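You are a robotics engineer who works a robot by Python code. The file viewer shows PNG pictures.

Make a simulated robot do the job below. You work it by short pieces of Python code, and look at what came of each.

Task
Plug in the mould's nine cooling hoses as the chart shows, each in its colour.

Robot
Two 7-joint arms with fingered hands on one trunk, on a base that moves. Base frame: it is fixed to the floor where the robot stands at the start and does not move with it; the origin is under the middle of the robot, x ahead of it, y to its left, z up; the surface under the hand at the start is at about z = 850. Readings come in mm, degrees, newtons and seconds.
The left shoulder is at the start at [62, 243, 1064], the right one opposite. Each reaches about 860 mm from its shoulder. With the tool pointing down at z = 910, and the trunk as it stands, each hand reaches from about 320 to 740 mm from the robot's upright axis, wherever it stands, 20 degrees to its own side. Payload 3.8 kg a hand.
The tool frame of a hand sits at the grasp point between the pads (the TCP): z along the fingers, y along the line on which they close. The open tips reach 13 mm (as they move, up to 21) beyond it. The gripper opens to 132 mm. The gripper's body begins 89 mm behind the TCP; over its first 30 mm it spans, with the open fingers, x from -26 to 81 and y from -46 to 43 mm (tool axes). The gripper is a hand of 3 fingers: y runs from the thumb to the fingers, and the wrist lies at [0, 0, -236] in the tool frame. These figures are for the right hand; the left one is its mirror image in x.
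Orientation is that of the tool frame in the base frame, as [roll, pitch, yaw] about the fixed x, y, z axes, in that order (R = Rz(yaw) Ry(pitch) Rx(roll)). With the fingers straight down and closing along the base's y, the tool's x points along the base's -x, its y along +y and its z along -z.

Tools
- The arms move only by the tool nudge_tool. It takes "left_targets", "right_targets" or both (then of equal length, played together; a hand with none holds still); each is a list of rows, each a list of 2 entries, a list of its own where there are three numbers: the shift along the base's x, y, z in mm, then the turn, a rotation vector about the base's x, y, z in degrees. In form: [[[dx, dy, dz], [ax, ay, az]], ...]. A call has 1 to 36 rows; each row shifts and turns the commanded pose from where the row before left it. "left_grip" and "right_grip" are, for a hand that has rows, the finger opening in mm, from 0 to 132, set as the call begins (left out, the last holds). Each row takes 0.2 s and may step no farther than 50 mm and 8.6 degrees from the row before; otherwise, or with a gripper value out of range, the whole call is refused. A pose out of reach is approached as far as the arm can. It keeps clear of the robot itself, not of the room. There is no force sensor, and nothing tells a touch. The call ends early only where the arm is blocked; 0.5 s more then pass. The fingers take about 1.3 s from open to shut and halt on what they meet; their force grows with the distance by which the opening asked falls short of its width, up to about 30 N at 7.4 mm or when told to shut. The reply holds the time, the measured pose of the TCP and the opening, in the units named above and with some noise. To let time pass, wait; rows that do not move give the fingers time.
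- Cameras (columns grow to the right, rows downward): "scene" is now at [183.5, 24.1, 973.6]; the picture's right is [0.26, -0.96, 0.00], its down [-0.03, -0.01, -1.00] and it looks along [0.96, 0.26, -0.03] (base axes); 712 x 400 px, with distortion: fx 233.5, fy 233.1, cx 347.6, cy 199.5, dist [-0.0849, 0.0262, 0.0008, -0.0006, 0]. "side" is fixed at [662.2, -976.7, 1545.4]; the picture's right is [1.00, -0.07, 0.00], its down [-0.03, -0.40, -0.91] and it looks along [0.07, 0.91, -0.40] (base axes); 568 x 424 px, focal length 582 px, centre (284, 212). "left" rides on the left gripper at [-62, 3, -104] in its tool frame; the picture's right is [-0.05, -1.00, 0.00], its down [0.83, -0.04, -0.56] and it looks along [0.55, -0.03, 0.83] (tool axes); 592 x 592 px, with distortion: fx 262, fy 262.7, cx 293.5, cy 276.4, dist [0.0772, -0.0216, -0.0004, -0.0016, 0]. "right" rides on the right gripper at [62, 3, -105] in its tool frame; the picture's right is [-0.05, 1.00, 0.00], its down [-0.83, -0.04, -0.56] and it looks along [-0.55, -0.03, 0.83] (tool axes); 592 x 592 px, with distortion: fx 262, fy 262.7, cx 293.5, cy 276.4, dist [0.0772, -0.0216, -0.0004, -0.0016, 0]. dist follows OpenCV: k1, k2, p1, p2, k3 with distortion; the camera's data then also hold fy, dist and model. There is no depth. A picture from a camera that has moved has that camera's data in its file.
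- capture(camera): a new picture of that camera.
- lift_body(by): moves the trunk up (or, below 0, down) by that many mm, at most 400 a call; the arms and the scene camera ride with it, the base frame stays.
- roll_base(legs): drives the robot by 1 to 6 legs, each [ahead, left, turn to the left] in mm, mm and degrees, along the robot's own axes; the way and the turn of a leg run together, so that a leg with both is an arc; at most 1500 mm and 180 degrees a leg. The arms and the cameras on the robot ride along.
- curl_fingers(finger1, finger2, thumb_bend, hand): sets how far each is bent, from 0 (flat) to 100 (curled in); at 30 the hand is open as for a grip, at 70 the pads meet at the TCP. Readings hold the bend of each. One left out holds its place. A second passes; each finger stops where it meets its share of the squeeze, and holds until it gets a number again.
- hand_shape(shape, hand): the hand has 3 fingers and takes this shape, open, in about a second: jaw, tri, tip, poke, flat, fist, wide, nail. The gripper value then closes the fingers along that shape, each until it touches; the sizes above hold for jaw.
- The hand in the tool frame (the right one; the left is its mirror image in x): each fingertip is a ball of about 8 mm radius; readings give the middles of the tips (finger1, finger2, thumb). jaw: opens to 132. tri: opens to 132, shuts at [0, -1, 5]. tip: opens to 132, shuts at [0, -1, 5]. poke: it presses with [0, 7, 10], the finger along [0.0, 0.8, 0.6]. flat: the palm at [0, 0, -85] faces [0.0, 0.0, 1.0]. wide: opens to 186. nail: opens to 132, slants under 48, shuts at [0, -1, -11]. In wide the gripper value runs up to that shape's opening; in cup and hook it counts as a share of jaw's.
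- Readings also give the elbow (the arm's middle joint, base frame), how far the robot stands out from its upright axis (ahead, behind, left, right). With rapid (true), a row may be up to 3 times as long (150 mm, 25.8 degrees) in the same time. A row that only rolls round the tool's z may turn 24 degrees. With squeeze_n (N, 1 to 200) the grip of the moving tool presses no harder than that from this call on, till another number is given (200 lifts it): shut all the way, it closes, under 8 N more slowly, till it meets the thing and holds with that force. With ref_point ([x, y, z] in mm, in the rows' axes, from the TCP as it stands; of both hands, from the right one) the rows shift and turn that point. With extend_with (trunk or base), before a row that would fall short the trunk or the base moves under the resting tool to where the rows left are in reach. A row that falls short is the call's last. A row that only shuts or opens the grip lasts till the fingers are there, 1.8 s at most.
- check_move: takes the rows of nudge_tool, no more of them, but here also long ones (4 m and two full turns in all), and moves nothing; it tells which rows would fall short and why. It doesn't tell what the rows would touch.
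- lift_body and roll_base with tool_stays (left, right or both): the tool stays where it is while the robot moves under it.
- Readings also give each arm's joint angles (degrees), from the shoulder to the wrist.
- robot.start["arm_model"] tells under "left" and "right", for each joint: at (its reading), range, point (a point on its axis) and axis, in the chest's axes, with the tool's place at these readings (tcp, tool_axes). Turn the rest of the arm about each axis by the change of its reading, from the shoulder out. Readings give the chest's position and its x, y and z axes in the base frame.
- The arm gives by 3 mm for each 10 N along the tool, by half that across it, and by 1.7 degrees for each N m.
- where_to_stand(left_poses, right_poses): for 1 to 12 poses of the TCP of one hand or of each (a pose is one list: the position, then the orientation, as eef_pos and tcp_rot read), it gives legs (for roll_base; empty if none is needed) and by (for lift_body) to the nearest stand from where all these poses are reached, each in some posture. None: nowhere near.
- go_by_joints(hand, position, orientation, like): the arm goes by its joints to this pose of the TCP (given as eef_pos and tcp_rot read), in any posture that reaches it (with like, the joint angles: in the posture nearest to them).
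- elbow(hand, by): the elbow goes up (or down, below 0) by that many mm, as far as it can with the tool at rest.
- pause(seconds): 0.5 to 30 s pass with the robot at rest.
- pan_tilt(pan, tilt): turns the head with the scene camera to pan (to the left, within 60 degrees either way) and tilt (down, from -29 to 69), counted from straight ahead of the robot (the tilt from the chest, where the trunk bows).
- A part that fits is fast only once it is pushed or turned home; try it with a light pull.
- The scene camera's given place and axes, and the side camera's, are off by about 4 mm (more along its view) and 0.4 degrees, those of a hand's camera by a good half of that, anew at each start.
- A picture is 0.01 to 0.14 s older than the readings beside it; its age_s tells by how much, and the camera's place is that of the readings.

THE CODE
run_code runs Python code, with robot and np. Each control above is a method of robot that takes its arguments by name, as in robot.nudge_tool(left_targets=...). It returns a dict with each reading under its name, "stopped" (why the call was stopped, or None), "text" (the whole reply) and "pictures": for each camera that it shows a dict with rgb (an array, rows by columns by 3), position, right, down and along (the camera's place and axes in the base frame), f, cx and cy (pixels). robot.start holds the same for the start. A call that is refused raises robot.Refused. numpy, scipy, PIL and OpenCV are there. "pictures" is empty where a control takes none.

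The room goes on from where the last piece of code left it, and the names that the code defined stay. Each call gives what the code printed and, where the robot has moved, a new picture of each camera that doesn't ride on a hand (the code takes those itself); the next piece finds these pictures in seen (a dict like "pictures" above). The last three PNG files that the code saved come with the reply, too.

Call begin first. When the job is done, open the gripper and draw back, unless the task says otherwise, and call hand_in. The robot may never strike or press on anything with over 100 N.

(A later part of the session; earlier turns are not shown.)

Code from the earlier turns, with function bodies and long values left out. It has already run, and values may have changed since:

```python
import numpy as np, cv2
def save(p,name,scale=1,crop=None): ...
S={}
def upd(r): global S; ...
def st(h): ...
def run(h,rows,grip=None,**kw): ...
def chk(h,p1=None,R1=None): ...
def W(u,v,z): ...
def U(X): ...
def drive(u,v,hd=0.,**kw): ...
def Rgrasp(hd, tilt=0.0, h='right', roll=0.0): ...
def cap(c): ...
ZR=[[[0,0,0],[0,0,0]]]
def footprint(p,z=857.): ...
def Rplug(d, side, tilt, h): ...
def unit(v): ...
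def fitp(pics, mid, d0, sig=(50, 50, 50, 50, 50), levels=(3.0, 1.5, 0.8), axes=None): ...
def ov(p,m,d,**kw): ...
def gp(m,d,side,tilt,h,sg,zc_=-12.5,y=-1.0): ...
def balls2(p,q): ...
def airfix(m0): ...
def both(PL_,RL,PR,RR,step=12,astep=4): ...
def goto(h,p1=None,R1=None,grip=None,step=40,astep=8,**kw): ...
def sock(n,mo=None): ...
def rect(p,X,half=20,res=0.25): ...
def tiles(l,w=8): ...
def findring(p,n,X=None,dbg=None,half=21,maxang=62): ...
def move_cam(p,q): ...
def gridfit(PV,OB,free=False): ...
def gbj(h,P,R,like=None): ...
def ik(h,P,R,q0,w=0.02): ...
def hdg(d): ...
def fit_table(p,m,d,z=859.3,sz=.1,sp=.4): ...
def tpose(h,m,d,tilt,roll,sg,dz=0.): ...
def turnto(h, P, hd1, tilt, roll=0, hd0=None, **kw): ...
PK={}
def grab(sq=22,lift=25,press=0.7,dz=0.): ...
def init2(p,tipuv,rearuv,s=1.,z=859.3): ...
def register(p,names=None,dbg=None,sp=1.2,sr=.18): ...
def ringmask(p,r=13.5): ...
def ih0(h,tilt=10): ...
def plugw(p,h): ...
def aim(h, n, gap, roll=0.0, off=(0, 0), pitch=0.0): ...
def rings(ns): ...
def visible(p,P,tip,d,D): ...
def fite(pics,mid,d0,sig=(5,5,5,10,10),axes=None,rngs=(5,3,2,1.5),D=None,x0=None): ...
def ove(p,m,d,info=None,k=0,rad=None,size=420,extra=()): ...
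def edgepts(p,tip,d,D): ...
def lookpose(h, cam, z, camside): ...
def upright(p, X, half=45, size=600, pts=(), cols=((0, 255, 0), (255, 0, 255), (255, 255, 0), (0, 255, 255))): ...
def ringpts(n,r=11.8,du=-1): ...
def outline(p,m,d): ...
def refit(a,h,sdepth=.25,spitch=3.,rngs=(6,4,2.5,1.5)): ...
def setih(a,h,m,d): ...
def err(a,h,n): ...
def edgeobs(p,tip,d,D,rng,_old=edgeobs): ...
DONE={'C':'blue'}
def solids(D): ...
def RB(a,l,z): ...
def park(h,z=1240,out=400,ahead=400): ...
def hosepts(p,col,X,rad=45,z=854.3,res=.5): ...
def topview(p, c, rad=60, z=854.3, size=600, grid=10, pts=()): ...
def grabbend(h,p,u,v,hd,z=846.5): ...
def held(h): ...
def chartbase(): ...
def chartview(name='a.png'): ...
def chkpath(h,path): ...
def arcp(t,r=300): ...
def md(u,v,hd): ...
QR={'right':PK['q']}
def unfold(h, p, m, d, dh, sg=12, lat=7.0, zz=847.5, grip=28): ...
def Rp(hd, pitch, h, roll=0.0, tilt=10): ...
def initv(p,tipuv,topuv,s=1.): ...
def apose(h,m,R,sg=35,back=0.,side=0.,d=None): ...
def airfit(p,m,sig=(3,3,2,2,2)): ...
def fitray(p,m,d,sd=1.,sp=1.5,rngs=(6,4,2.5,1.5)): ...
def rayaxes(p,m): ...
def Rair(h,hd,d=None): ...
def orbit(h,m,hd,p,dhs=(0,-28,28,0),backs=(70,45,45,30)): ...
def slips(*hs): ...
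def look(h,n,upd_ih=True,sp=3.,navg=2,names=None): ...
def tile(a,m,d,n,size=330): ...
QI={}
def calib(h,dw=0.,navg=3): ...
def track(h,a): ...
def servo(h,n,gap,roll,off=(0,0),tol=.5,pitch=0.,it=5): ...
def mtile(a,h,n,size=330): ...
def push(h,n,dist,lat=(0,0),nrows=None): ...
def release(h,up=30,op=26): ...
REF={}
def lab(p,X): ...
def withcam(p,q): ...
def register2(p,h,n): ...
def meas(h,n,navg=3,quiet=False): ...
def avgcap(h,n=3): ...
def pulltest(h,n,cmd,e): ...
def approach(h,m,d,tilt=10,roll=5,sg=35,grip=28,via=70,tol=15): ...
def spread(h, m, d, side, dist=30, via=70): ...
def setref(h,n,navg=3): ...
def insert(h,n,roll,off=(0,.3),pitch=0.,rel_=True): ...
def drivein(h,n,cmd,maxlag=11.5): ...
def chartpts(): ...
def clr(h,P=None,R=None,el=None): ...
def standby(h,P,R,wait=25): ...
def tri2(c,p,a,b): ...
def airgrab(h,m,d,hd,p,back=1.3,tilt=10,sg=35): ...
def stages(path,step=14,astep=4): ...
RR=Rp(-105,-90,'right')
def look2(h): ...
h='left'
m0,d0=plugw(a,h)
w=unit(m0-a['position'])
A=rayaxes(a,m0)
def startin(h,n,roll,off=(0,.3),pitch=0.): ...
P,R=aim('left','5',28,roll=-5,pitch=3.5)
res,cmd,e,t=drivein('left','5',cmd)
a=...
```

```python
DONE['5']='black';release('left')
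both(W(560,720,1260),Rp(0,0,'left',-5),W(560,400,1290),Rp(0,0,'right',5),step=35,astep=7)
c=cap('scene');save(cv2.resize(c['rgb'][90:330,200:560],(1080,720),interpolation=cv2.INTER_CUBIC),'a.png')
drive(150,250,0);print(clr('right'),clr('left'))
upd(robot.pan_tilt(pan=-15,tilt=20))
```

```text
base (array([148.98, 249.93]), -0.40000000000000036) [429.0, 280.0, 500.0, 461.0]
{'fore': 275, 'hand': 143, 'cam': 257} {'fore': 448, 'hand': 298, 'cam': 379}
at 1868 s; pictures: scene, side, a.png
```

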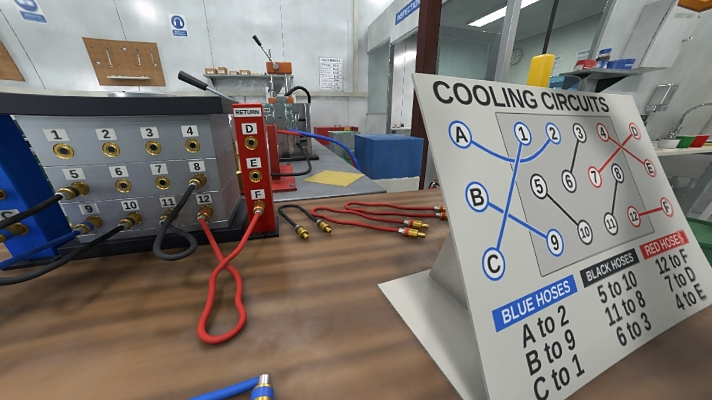

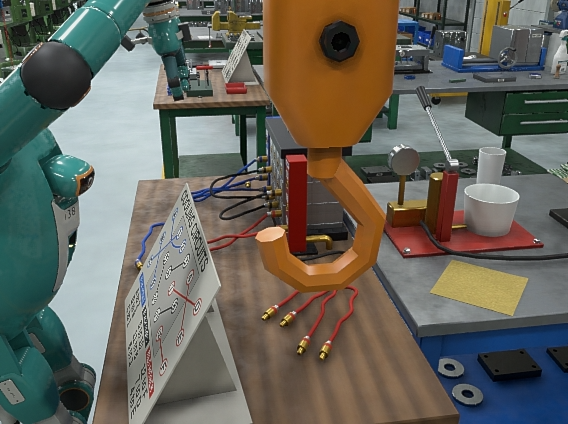

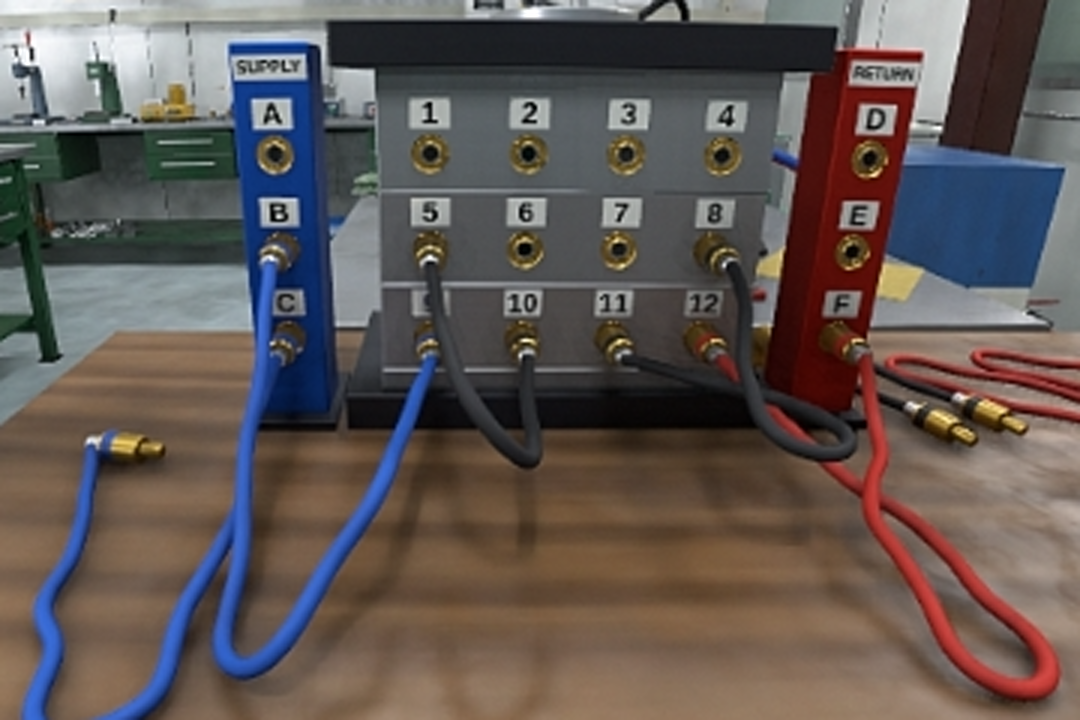

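```python
st('right'); print([k for k in S.keys()])
for nm,(u,v,hd) in dict(r2=(700,8,-130),r2b=(749,-35,-130),r1=(764,-127,-116)).items():
    P,R=tpose('right',*md(u,v,hd),15,5,34)
    for q0 in ([105,60,-70,95,95,-90,85],[120,70,-85,90,120,-90,85],[130,50,-85,80,100,-95,85]):
        q,e,el=ik('right',P,R,q0);print(nm,q.round(0),round(e,1),U(el).round(0),clr('right',P,R,el))
save(cap('right')['rgb'],'a.png')
```

```text
right t 1868.2 [ 546.9  152.5 1290.7] [ 174.9    9.8 -176.7] open 29.5 J [ 124.4   63.1  -66.9   92.   117.8 -106.   -25.1] elb [ 401.1 -112.9 1384.4]
['stopped', 'text', 'time_s', 'left_eef_pos', 'left_tcp_rot', 'left_opening', 'left_shape', 'left_bend', 'left_fingertips', 'left_joint angles', 'left_elbow', 'right_eef_pos', 'right_tcp_rot', 'right_opening', 'right_shape', 'right_bend', 'right_fingertips', 'right_joint angles', 'right_elbow', 'trunk travel left (down, up)', 'robot x, y, heading', 'stands out', 'chest position', 'chest axes', 'head pan, tilt', 'pictures']
r2 [ 85.  39. -86.  60.  86. -87.  80.] 0.0 [ 481.  -84. 1160.] {'fore': -39, 'hand': 54, 'cam': 150}
r2 [  94.   38. -103.   60.  100.  -79.   79.] 0.0 [ 487.  -70. 1195.] {'fore': -17, 'hand': 54, 'cam': 150}
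r2 [ 91.  38. -98.  60.  96. -81.  79.] 0.0 [ 486.  -75. 1185.] {'fore': -24, 'hand': 54, 'cam': 150}
r2b [ 86.  30. -84.  32.  86. -87.  60.] 0.1 [ 490.  -37. 1145.] {'fore': -43, 'hand': 114, 'cam': 193}
r2b [  90.   29. -102.   32.  103.  -82.   60.] 0.1 [ 493.  -30. 1161.] {'fore': -31, 'hand': 114, 'cam': 193}
r2b [ 88.  30. -95.  32.  96. -84.  60.] 0.0 [ 492.  -34. 1155.] {'fore': -35, 'hand': 114, 'cam': 193}
r1 [ 83.  35. -84.  27.  84. -81.  37.] 0.1 [ 483.  -69. 1143.] {'fore': -47, 'hand': 117, 'cam': 202}
r1 [  87.   35. -102.   27.  101.  -77.   36.] 0.1 [ 486.  -65. 1155.] {'fore': -38, 'hand': 117, 'cam': 202}
r1 [ 86.  35. -95.  27.  94. -78.  37.] 0.1 [ 485.  -67. 1151.] {'fore': -42, 'hand': 117, 'cam': 202}
at 1868 s; pictures: a.png
```

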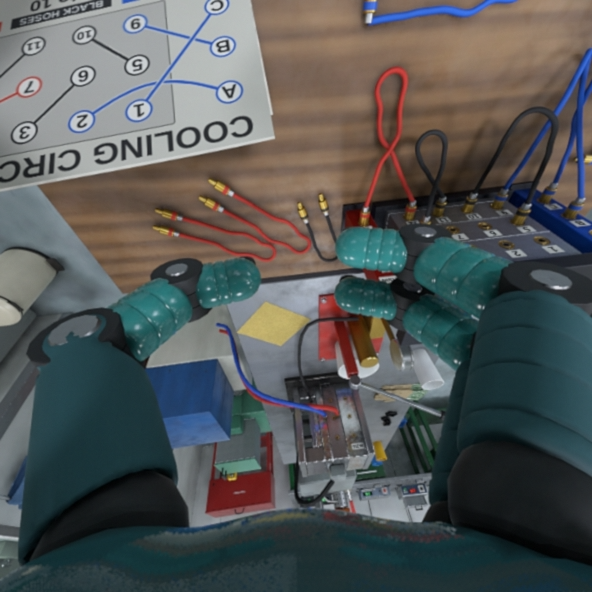

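```python
goto('right',RB(380,-330,1330),Rgrasp(0,30,'right'),step=35);print(clr('right'))
drive(155,130,0);print(clr('right'));st('left')
for nm,(u,v,hd) in dict(r2=(700,8,-130),r2b=(749,-35,-130),r1=(764,-127,-116),r1b=(803,-149,-116)).items():
    P,R=tpose('left',*md(u,v,hd),16,5,36)
    for q0 in ([100,30,-85,70,95,-85,-150],):
        q,e,el=ik('left',P,R,q0);print(nm,q.round(0),round(e,1),U(el).round(0),clr('left',P,R,el))
print(S['trunk travel left (down, up)'],U(np.array(S['chest position'])))
```

```text
{'fore': 349, 'hand': 187, 'cam': 292}
base (array([155.67, 129.88]), -0.2999999999999998) [429.0, 280.0, 498.0, 581.0]
{'fore': 353, 'hand': 186, 'cam': 293}
left t 1872.0 [ 538.5  352.2 1259.1] [174.6 -10.    5. ] open 26.1 J [124.4  71.5 -75.2  99.2 119.3 -98.5 -30.3] elb [ 324.3  588.4 1379.4]
r2 [  88.    2.  -70.   32.   90.  -78. -170.] 35.7 [ 480.  259. 1131.] {'fore': 18, 'hand': 55, 'cam': 155}
r2b [  91.   -3.  -72.   24.   90.  -68. -170.] 69.7 [ 470.  232. 1137.] {'fore': -2, 'hand': 115, 'cam': 199}
r1 [  94.  -13.  -86.   11.  112.  -55. -166.] 94.3 [ 440.  181. 1135.] {'fore': -49, 'hand': 119, 'cam': 208}
r1b [  94.  -13.  -85.   11.  109.  -49. -166.] 123.4 [ 439.  181. 1133.] {'fore': -50, 'hand': 142, 'cam': 252}
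[-482.0, -1.0] [ 138.72  130.07 1184.2 ]
at 1872 s; pictures: scene, side
```

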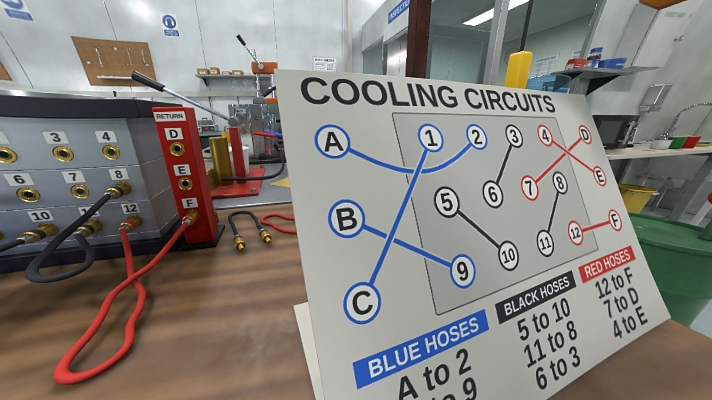

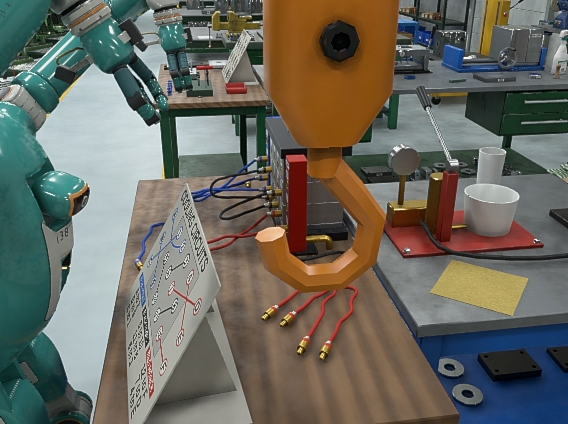

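```python
P=W(800,130,1130);R=Rgrasp(-20,48,'left')
print(chk('left',P,R)['text'][:60])
goto('left',W(640,260,1230),Rgrasp(-10,25,'left'),step=35,grip=90);print(clr('left'))
goto('left',W(770,130,1130),Rgrasp(-25,20,'left'),step=30);print(clr('left'));st('left')
p=cap('left');print(U(p['position']))
save(topview(p,(780,30),240,854,900,40),'a.png');save(p['rgb'],'b.png')
```

```text
every row is in reach
left fingertips at the last pose, as n
{'fore': 309, 'hand': 156, 'cam': 215}
{'fore': 209, 'hand': 155, 'cam': 139}
left t 1875.6 [ 755.   193.7 1131.8] [179.9 -20.1 -20.4] open 88.4 J [112.2  31.7 -79.3  58.1  98.5 -79.3 -63.8] elb [ 455.7  414.7 1306. ]
[ 677.54  169.5  1213.91]
at 1876 s; pictures: scene, side, a.png, b.png
```

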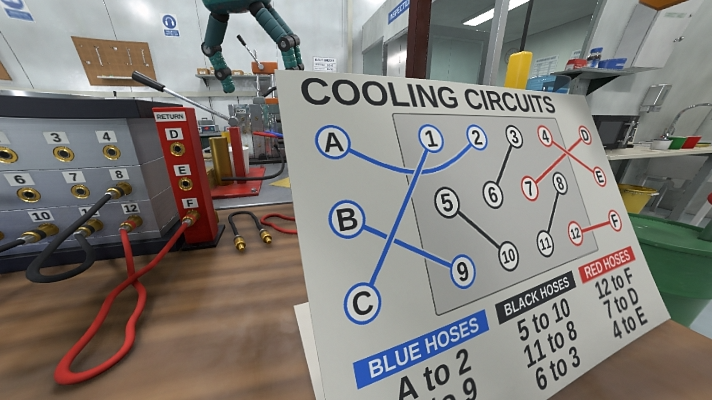

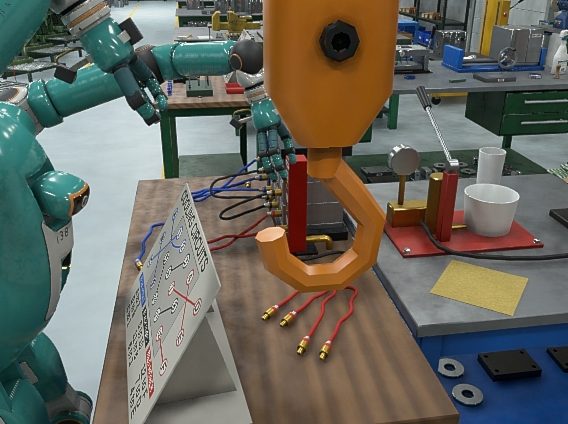

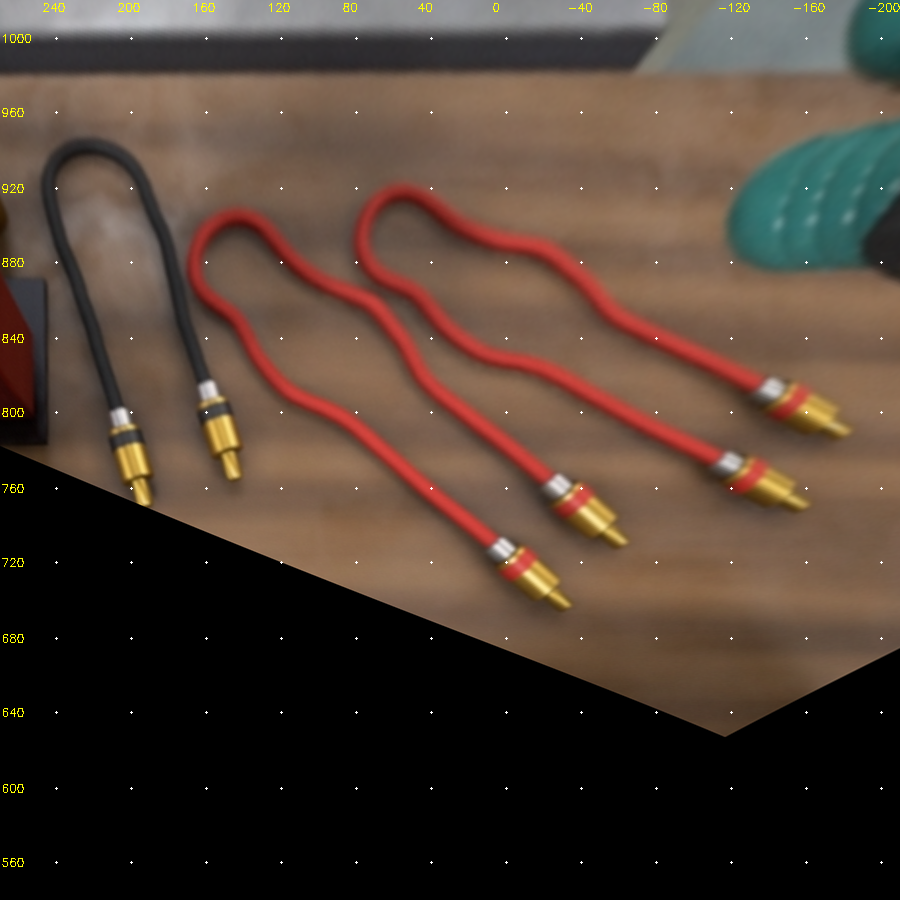

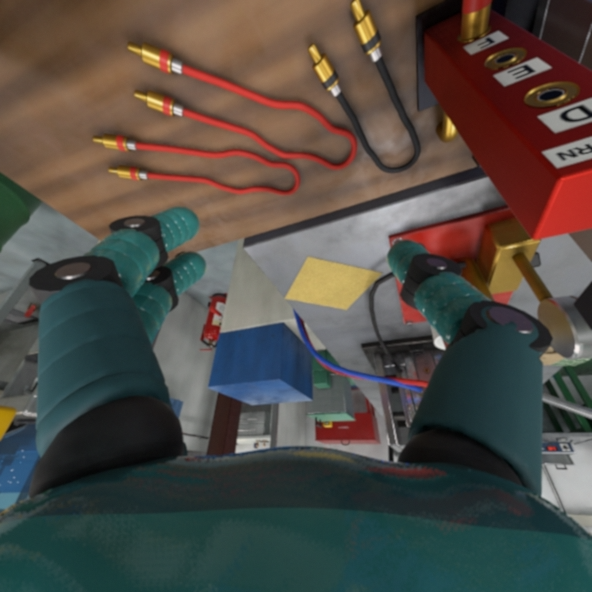

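```python
goto('left',RB(380,330,1300),Rgrasp(0,30,'left'),step=35,grip=40)
drive(-350,200,0);upd(robot.pan_tilt(pan=0,tilt=42));c=cap('scene');save(cv2.resize(c['rgb'],(1424,800),interpolation=cv2.INTER_CUBIC),'a.png')
goto('right',RB(430,-250,1100),Rgrasp(0,-45,'right'),step=35,grip=120);save(cap('right')['rgb'],'b.png');goto('right',RB(380,-330,1330),Rgrasp(0,30,'right'),step=35,grip=40);print(S['stands out'])
```

```text
base (array([-344.04,  201.57]), -0.8000000000000003) [395.0, 280.0, 592.0, 581.0]
[397.0, 280.0, 592.0, 580.0]
at 1889 s; pictures: scene, side, a.png, b.png
```

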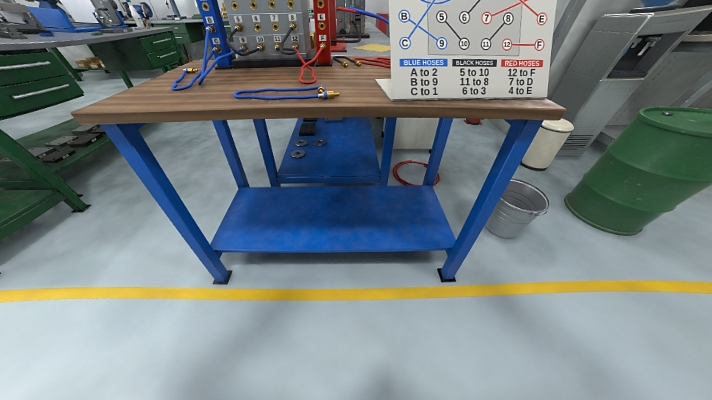

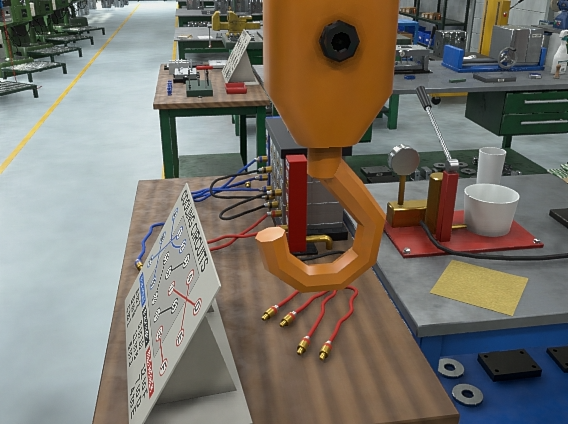

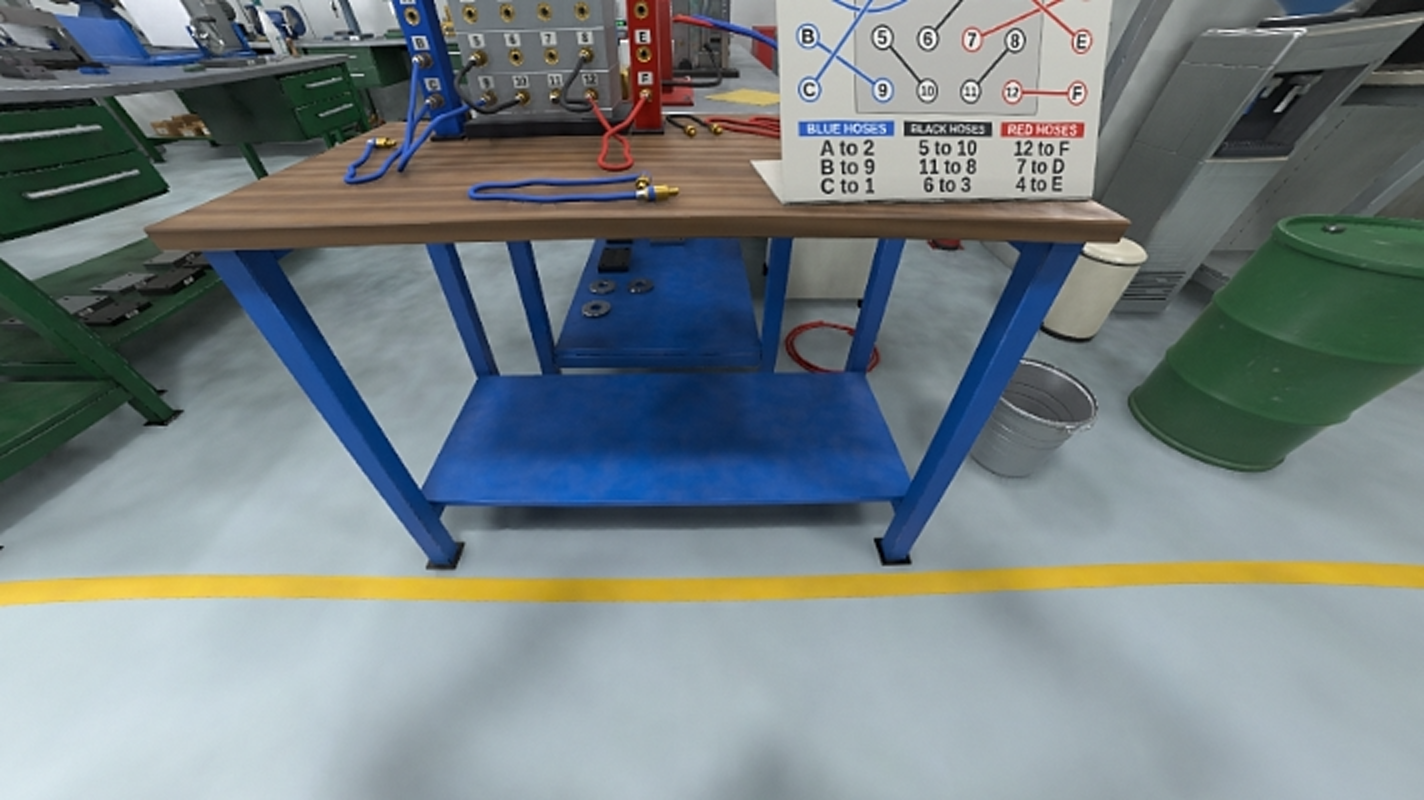

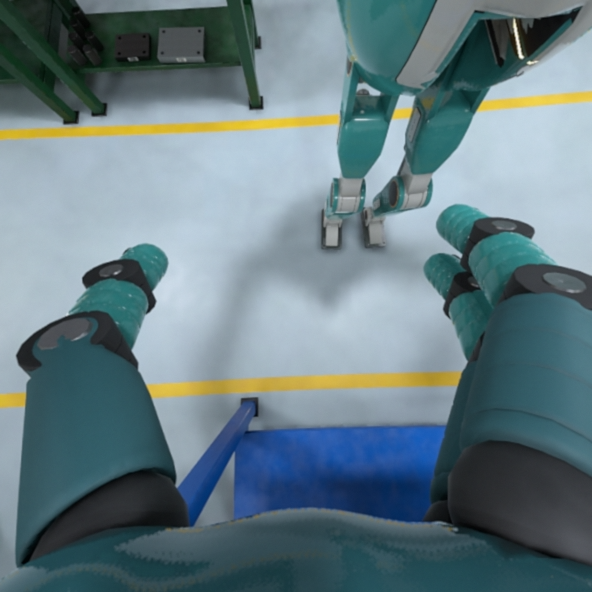

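```python
drive(140,100,-35);upd(robot.pan_tilt(pan=35,tilt=20));print(clr('right'),clr('left'));st('left')
for nm,(u,v,hd) in dict(r2=(713,-15,-130),r2b=(745,-44,-130),r1=(762,-135,-116),r1b=(802,-157,-116),k1=(778,200,-165),k1b=(791,152,-162)).items():
    P,R=tpose('left',*md(u,v,hd),16,5,36)
    for q0 in ([100,30,-85,70,95,-85,-150],[80,50,-60,70,75,-85,-150]):
        q,e,el=ik('left',P,R,q0);print(nm,q.round(0),round(e,1),U(el).round(0),clr('left',P,R,el))
```

```text
base (array([135.07, 103.98]), -34.6) [397.0, 280.0, 592.0, 579.0]
{'fore': 548, 'hand': 369, 'cam': 482} {'fore': 335, 'hand': 167, 'cam': 242}
left t 1895.1 [ 617.2  215.4 1299.6] [179.6 -30.1 -29.7] open 38.4 J [125.3  99.3 -68.  113.3 108.8 -99.2 -44.4] elb [ 469.2  519.7 1339.9]
r2 [  78.   51.  -78.   64.  108.  -74. -161.] 0.0 [ 613.  269. 1152.] {'fore': 82, 'hand': 75, 'cam': 164}
r2 [  68.   47.  -55.   64.   91.  -86. -159.] 0.0 [ 603.  272. 1102.] {'fore': 79, 'hand': 75, 'cam': 164}
r2b [  80.   41.  -75.   43.  107.  -80. -170.] 0.0 [ 602.  210. 1139.] {'fore': 49, 'hand': 115, 'cam': 195}
r2b [  74.   38.  -54.   43.   88.  -87. -169.] 0.0 [ 595.  210. 1109.] {'fore': 45, 'hand': 115, 'cam': 195}
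r1 [  86.   20.  -79.   11.  111.  -76. -167.] 12.8 [ 551.  102. 1134.] {'fore': -37, 'hand': 113, 'cam': 209}
r1 [  85.   20.  -62.   11.   95.  -78. -167.] 12.8 [ 551.  102. 1134.] {'fore': -37, 'hand': 113, 'cam': 209}
r1b [  87.   21.  -83.   11.  114.  -69. -167.] 39.6 [ 552.  103. 1135.] {'fore': -35, 'hand': 138, 'cam': 249}
r1b [  86.   21.  -73.   11.  105.  -70. -167.] 39.7 [ 552.  103. 1135.] {'fore': -36, 'hand': 138, 'cam': 249}
k1 [  84.   78.  -99.   94.   90.  -64. -170.] 87.8 [ 596.  395. 1225.] {'fore': 198, 'hand': 193, 'cam': 312}
k1 [  84.   78.  -99.   94.   90.  -64. -170.] 87.8 [ 596.  395. 1225.] {'fore': 198, 'hand': 193, 'cam': 312}
k1b [  77.   71.  -84.   85.   90.  -71. -170.] 82.3 [ 605.  372. 1191.] {'fore': 179, 'hand': 176, 'cam': 301}
k1b [  77.   71.  -84.   85.   90.  -71. -170.] 82.3 [ 605.  372. 1191.] {'fore': 179, 'hand': 176, 'cam': 301}
at 1895 s; pictures: scene, side
```

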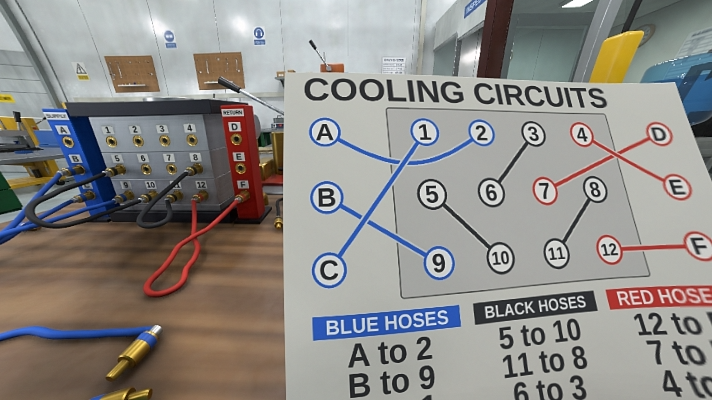

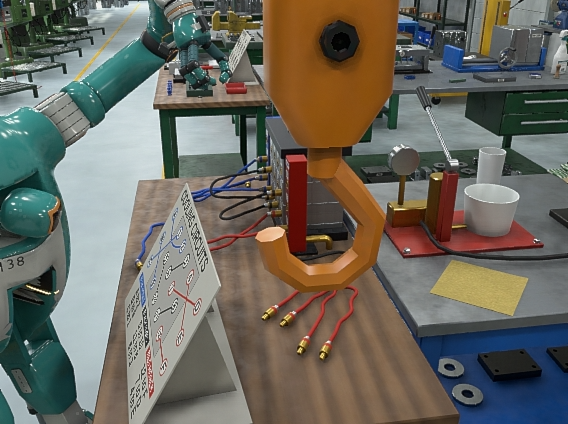

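```python
drive(150,130,-58);upd(robot.pan_tilt(pan=55,tilt=20));print(clr('right'),clr('left'));st('left')
for nm,(u,v,hd) in dict(r2=(713,-15,-130),r2b=(745,-44,-130),r1=(762,-135,-116),r1b=(802,-157,-116),k1=(778,200,-165),k1b=(791,152,-162)).items():
    P,R=tpose('left',*md(u,v,hd),16,5,36)
    for q0 in ([85,55,-80,75,100,-80,-150],):
        q,e,el=ik('left',P,R,q0);print(nm,q.round(0),round(e,1),U(el).round(0),clr('left',P,R,el))
```

```text
base (array([153.04, 134.61]), -58.5) [395.0, 280.0, 593.0, 578.0]
{'fore': 666, 'hand': 530, 'cam': 617} {'fore': 257, 'hand': 155, 'cam': 217}
left t 1898.8 [ 628.4   33.7 1299.1] [179.6 -30.1 -53.7] open 38.4 J [125.3  99.3 -68.  113.3 108.8 -99.2 -44.4] elb [ 616.8  375.8 1337.8]
r2 [  66.   88.  -82.   93.  114.  -58. -150.] 0.0 [ 687.  281. 1209.] {'fore': 129, 'hand': 75, 'cam': 164}
r2b [  66.   81.  -78.   81.  114.  -64. -155.] 0.0 [ 690.  250. 1190.] {'fore': 132, 'hand': 115, 'cam': 195}
r1 [  71.   67.  -76.   65.  111.  -66. -141.] 0.0 [ 684.  177. 1162.] {'fore': 98, 'hand': 113, 'cam': 209}
r1b [  73.   57.  -73.   42.  111.  -73. -152.] 0.0 [ 667.  125. 1144.] {'fore': 66, 'hand': 138, 'cam': 249}
k1 [ -10.   97.   -7.  105.   90.  -71. -170.] 71.1 [ 643.  408. 1210.] {'fore': 218, 'hand': 193, 'cam': 312}
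k1b [   9.   90.  -18.   98.   90.  -79. -170.] 62.2 [ 657.  384. 1172.] {'fore': 205, 'hand': 176, 'cam': 301}
at 1899 s; pictures: scene, side
```

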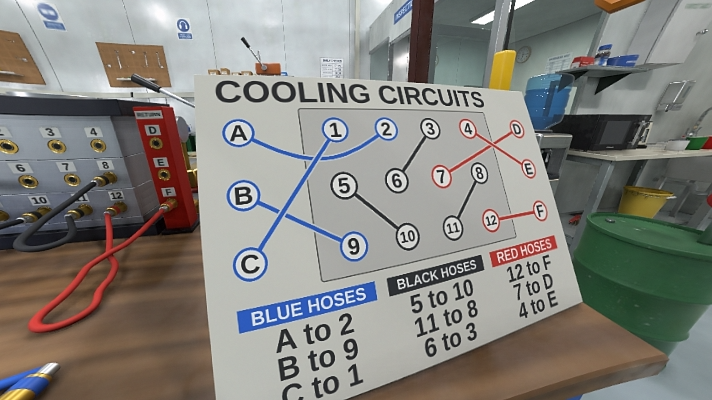

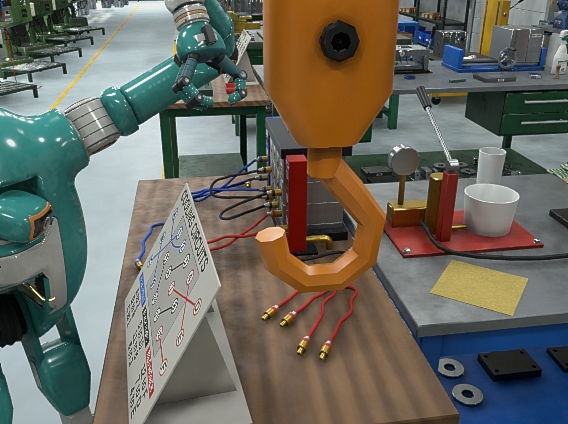

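```python
goto('left',W(740,20,1200),Rgrasp(-100,10,'left'),step=30,grip=30);print(clr('left'));st('left')
goto('left',W(730,0,1020),Rgrasp(-130,3,'left'),step=30);print(clr('left'));st('left')
t,m_,d_=spread('left',*md(713,-14,-130),-1,32);print(clr('left'));st('left')
p=cap('left');t.append(topview(p,(740,-20),110,854,330,20));save(tiles(t,4),'a.png')
```

```text
{'fore': 241, 'hand': 151, 'cam': 241}
left t 1901.0 [ 734.7   81.6 1200.9] [-179.9   -9.9  -95.4] open 29.7 J [ 108.4  100.   -74.7   90.8  113.8 -102.7 -112.3] elb [ 626.1  373.4 1312.7]
{'fore': 166, 'hand': 105, 'cam': 188}
left t 1903.0 [ 726.4   62.2 1021.3] [-180.   -3. -125.] open 29.8 J [  92.    96.3  -83.9  101.6  106.9  -81.9 -137.5] elb [ 646.2  355.2 1282. ]
hi [715.2  -8.9 859.3] -131.1 0.24
{'fore': 82, 'hand': 51, 'cam': 136}
left t 1911.3 [687.7  72.3 922.8] [ 179.7    0.  -126.4] open 124.2 J [  85.1   94.4  -90.6  112.5   97.   -69.4 -128.3] elb [ 649.9  350.3 1264.3]
at 1911 s; pictures: scene, side, a.png
```

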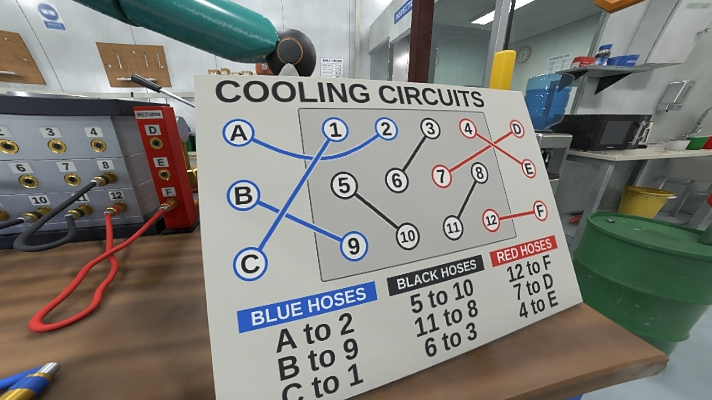

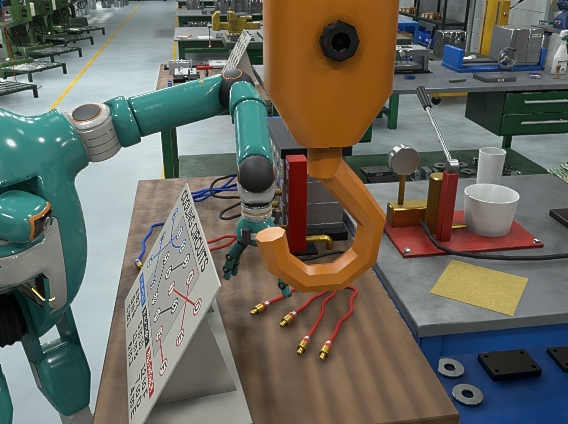

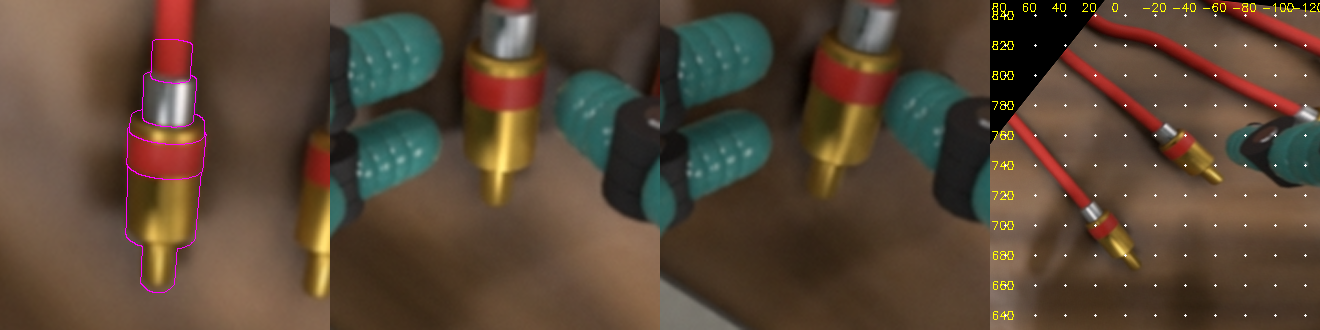

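```python
run('left',ZR,grip=40)
t=approach('left',*md(747,-42,-130),16,5,35.5);print(clr('left'));st('left');save(tiles(t,2),'a.png')
```

```text
hi [749.1 -36.2 859.2] -131.8 0.31
lo [747.8 -37.  859.2] -131.7 0.32
{'fore': 142, 'hand': 119, 'cam': 206}
left t 1916.9 [750.3  29.7 875.1] [ 174.6  -16.  -125.8] open 26.9 J [  75.6   83.9  -88.4   82.1  119.9  -63.7 -158.6] elb [ 667.4  307.4 1216.6]
at 1917 s; pictures: scene, side, a.png
```

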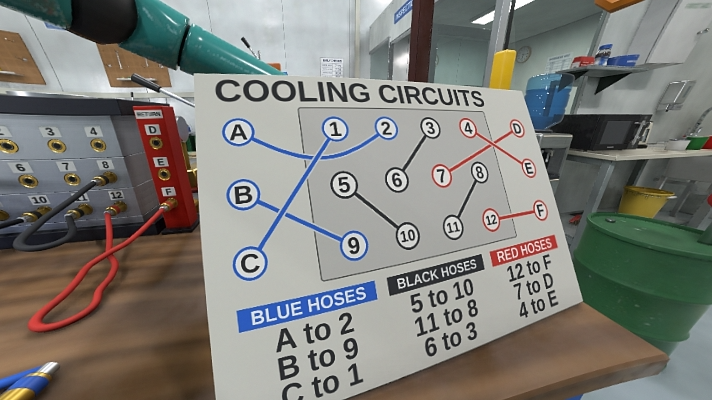

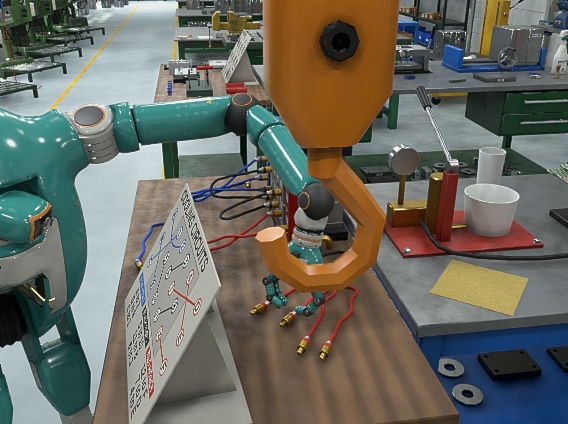

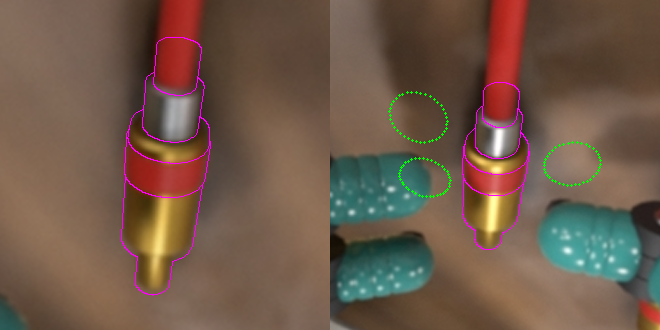

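```python
t=grab(sq=23,lift=25);QR['left']=PK['q'];ih0('left',16);upd(robot.pause(seconds=2));slips('left');t.append(calib('left',1.5));save(tiles(t,4),'a.png')
```

```text
at [746.9  -39.02 859.16] -131.9 0.24 z 855.3 855.3
z 849.9 13.1 [[-11.6, 13.9, -12.3], [12.0, 13.3, -11.0], [-0.3, -16.1, -12.6]]
10.8 [[-11.8, 12.6, -10.5], [12.2, 11.4, -11.7], [1.0, -15.9, -11.5]]
   left slip [-0. -0.] 1.0 10.7
calib left mid [ 4.6 -2.  -7.2] pitch 13.5 yaw -4.3 0.26 0.39 {'t': 6, 'n': 2, 'sh': 12, 'b': 4, 'r0': 9, 'r1': 9}
at 1927 s; pictures: scene, side, a.png
```

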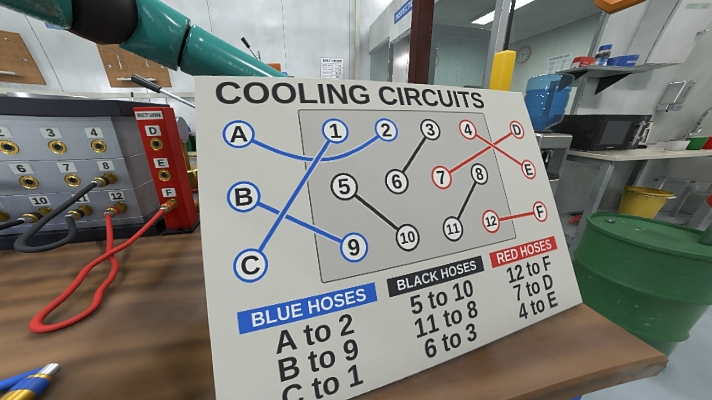

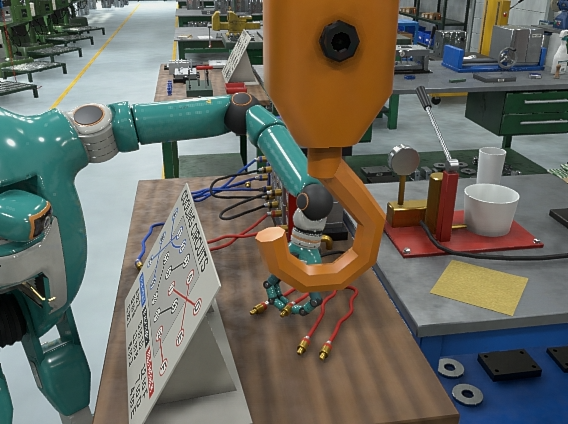

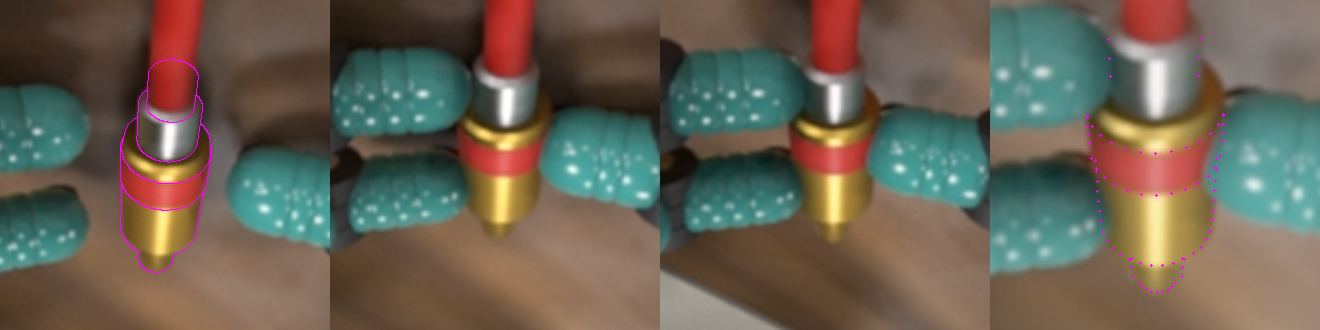

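```python
path=[(W(765,0,990),Rp(-122,8,'left',-5)),(W(750,50,1170),Rp(-95,28,'left',-5)),(W(725,60,1310),Rp(-70,55,'left',-5))]
print(chkpath('left',path)[:200])
for P,R in path:
    goto('left',P,R,step=12,astep=3);slips('left');print(clr('left'),S['left_joint angles'])
    if S['left_opening']<7.5: break
save(cap('left')['rgb'],'a.png')
```

```text
every row is in reach
left fingertips at the last pose, as now bent (base frame): [[700.0, 129.0, 1305.0], [706.0, 119.0, 1326.0], [729.0, 135.0, 1314.0]]
   left slip [-0.  -0.6] 0.96 10.1
{'fore': 184, 'hand': 139, 'cam': 228} [81.6, 96.1, -82.8, 87.3, 122.6, -73.8, -150.0]
   left slip [ 0.  -0.9] 0.84 10.0
{'fore': 267, 'hand': 153, 'cam': 216} [94.5, 121.6, -78.9, 99.0, 136.7, -71.6, -130.1]
   left slip [ 0.1 -0.4] 0.78 10.0
{'fore': 291, 'hand': 203, 'cam': 205} [98.0, 140.5, -67.9, 117.3, 135.0, -46.6, -103.7]
at 1936 s; pictures: scene, side, a.png
```

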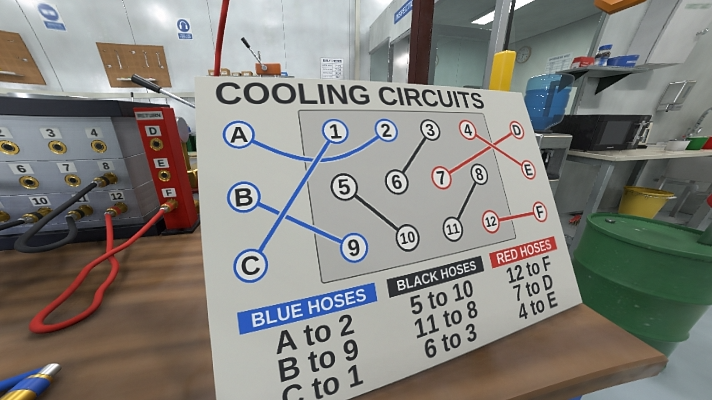

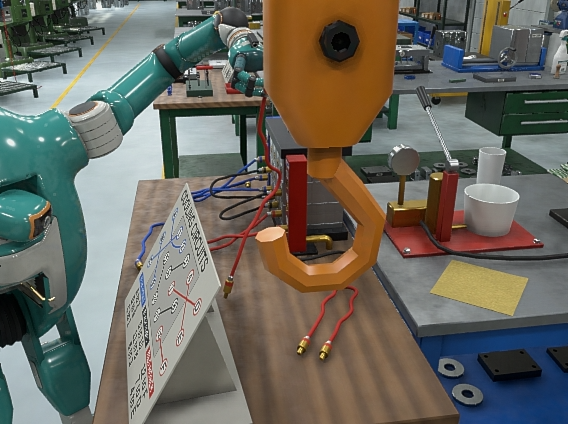

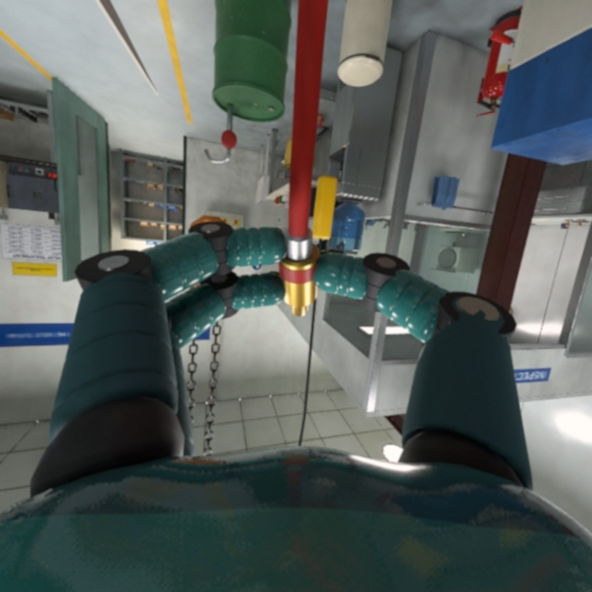

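```python
path=[(W(735,100,1430),Rp(-65,68,'left',-5)),(W(700,230,1500),Rp(-55,73,'left',-5))]
print(chkpath('left',path)[:200])
for P,R in path:
    goto('left',P,R,step=10,astep=3);slips('left');print(S['left_joint angles'])
upd(robot.pause(seconds=3))
```

```text
every row is in reach
left fingertips at the last pose, as now bent (base frame): [[661.0, 290.0, 1491.0], [664.0, 287.0, 1515.0], [684.0, 304.0, 1502.0]]
   left slip [-0.6 -0.5] 0.73 10.0
[106.1, 139.3, -58.4, 108.1, 130.5, -51.9, -95.8]
   left slip [-1.8 -0.4] 0.77 10.0
[129.3, 137.3, -47.0, 101.8, 113.1, -81.5, -82.6]
at 1946 s; pictures: scene, side
```

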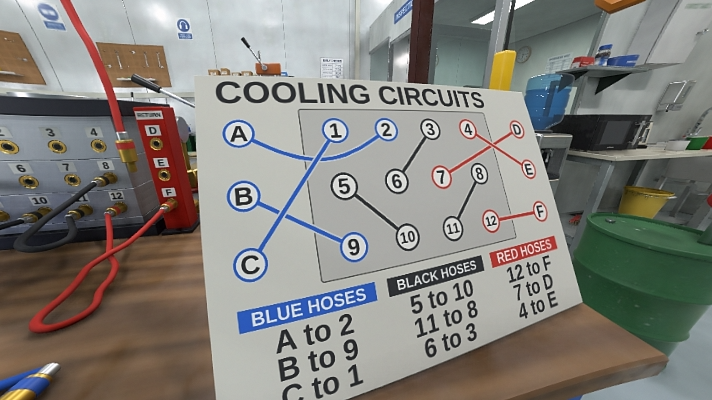

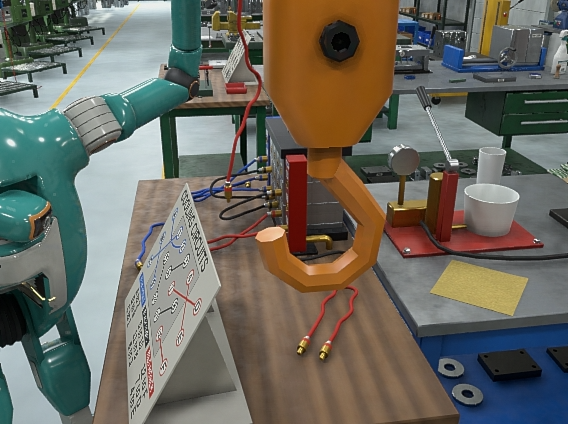

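```python
drive(150,180,-28,tool_stays='left');st('left')
goto('left',W(630,400,1510),Rp(-40,75,'left',-5),step=10,astep=3)
drive(148,340,0,tool_stays='left');st('left');print(clr('right'))
goto('left',W(590,630,1520),Rp(-30,75,'left',-5),step=10,astep=3)
drive(142,592,0,tool_stays='left');st('left');slips('left')
upd(robot.pan_tilt(pan=5,tilt=18));st('right')
```

```text
base (array([146.34, 176.3 ]), -28.099999999999998) [483.0, 280.0, 600.0, 580.0]
left t 1953.1 [ 680.   286.4 1501.3] [170.7 -82.9 -45.6] open 9.4 J [122.7 104.6 -66.9  98.9 119.9 -46.9 -86.6] elb [ 404.6  650.2 1327.2]
base (array([146.28, 341.56]), 0.09999999999999964) [506.0, 280.0, 520.0, 579.0]
left t 1965.8 [ 595.4  451.1 1510.8] [166.5 -85.  -26.8] open 9.3 J [135.3  78.5 -77.8 102.7  99.7 -32.6 -57.9] elb [ 253.7  815.4 1398.6]
{'fore': 370, 'hand': 185, 'cam': 287}
base (array([143.97, 591.79]), -0.10000000000000053) [462.0, 280.0, 496.0, 579.0]
left t 1976.5 [ 534.4  677.1 1520.6] [165.4 -84.7 -15.5] open 9.3 J [141.8  75.2 -75.2 109.5  80.2 -47.4 -31.4] elb [ 225.5 1045.9 1418.9]
   left slip [-1.1  0.1] 0.82 9.3
right t 1978.0 [ 501.7  304.  1330.6] [-179.7   29.7 -174.7] open 40.1 J [ 160.2   96.4 -105.1  107.2  112.3  -96.6  -49.3] elb [ 215.   108.4 1378.7]
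at 1978 s; pictures: scene, side
```

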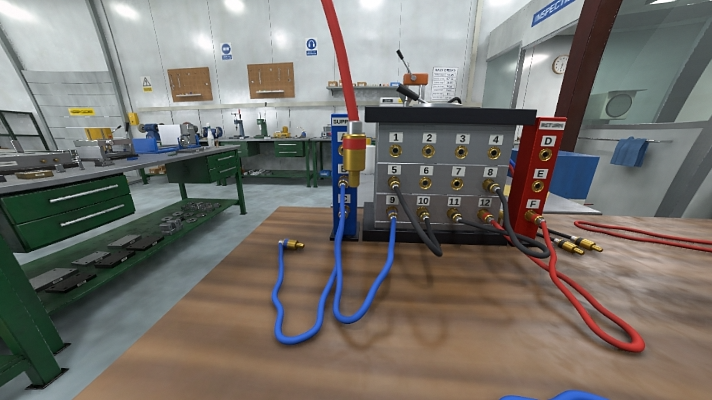

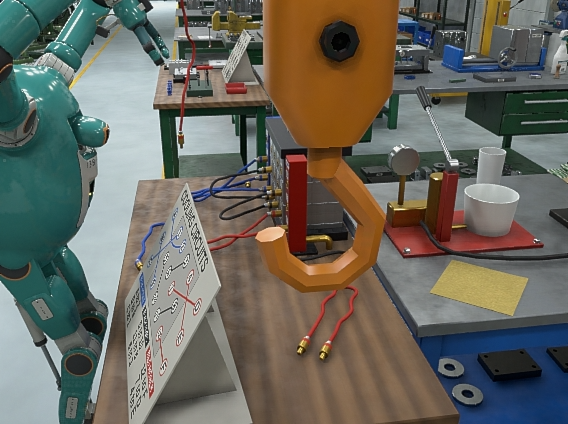

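```python
goto('left',W(640,645,1525),Rp(-30,75,'left',-5),step=5);slips('left')
P=W(540,500,1058)
goto('right',W(530,450,1200),Rp(-60,-40,'right'),step=30,grip=40);print(clr('right'));st('right')
goto('right',W(535,480,1120),Rp(-95,-75,'right'),step=25);print(clr('right'));st('right')
if clr('right')['fore']>70:
    goto('right',P,RR,step=20);print(clr('right'));st('right');upd(robot.pause(seconds=18));c,p=look2('right');slips('left')
```

```text
left slip [-1.3  0.2] 0.82 9.3
{'fore': 269, 'hand': 280, 'cam': 375}
right t 1983.4 [ 489.1  491.1 1200.1] [180.  -29.9 124.7] open 40.1 J [ 132.5   72.3 -105.9   95.2  152.8  -83.5   11.4] elb [ 340.4  192.  1390.2]
{'fore': 126, 'hand': 132, 'cam': 290}
right t 1985.4 [ 494.   523.7 1120.4] [179.2 -65.1  90.2] open 40.1 J [ 92.7  92.2 -84.3 121.8 164.3 -37.1  13.8] elb [ 291.4   91.1 1274.1]
{'fore': 94, 'hand': 114, 'cam': 267}
right t 1986.7 [ 497.8  542.1 1057.8] [-178.5  -79.9   78.6] open 40.1 J [ 44.9  82.1 -48.7 126.  164.9 -20.8   0.4] elb [ 284.7   76.7 1152.9]
   left slip [-1.2  0.4] 0.82 9.3
at 2005 s; pictures: scene, side, b.png
```

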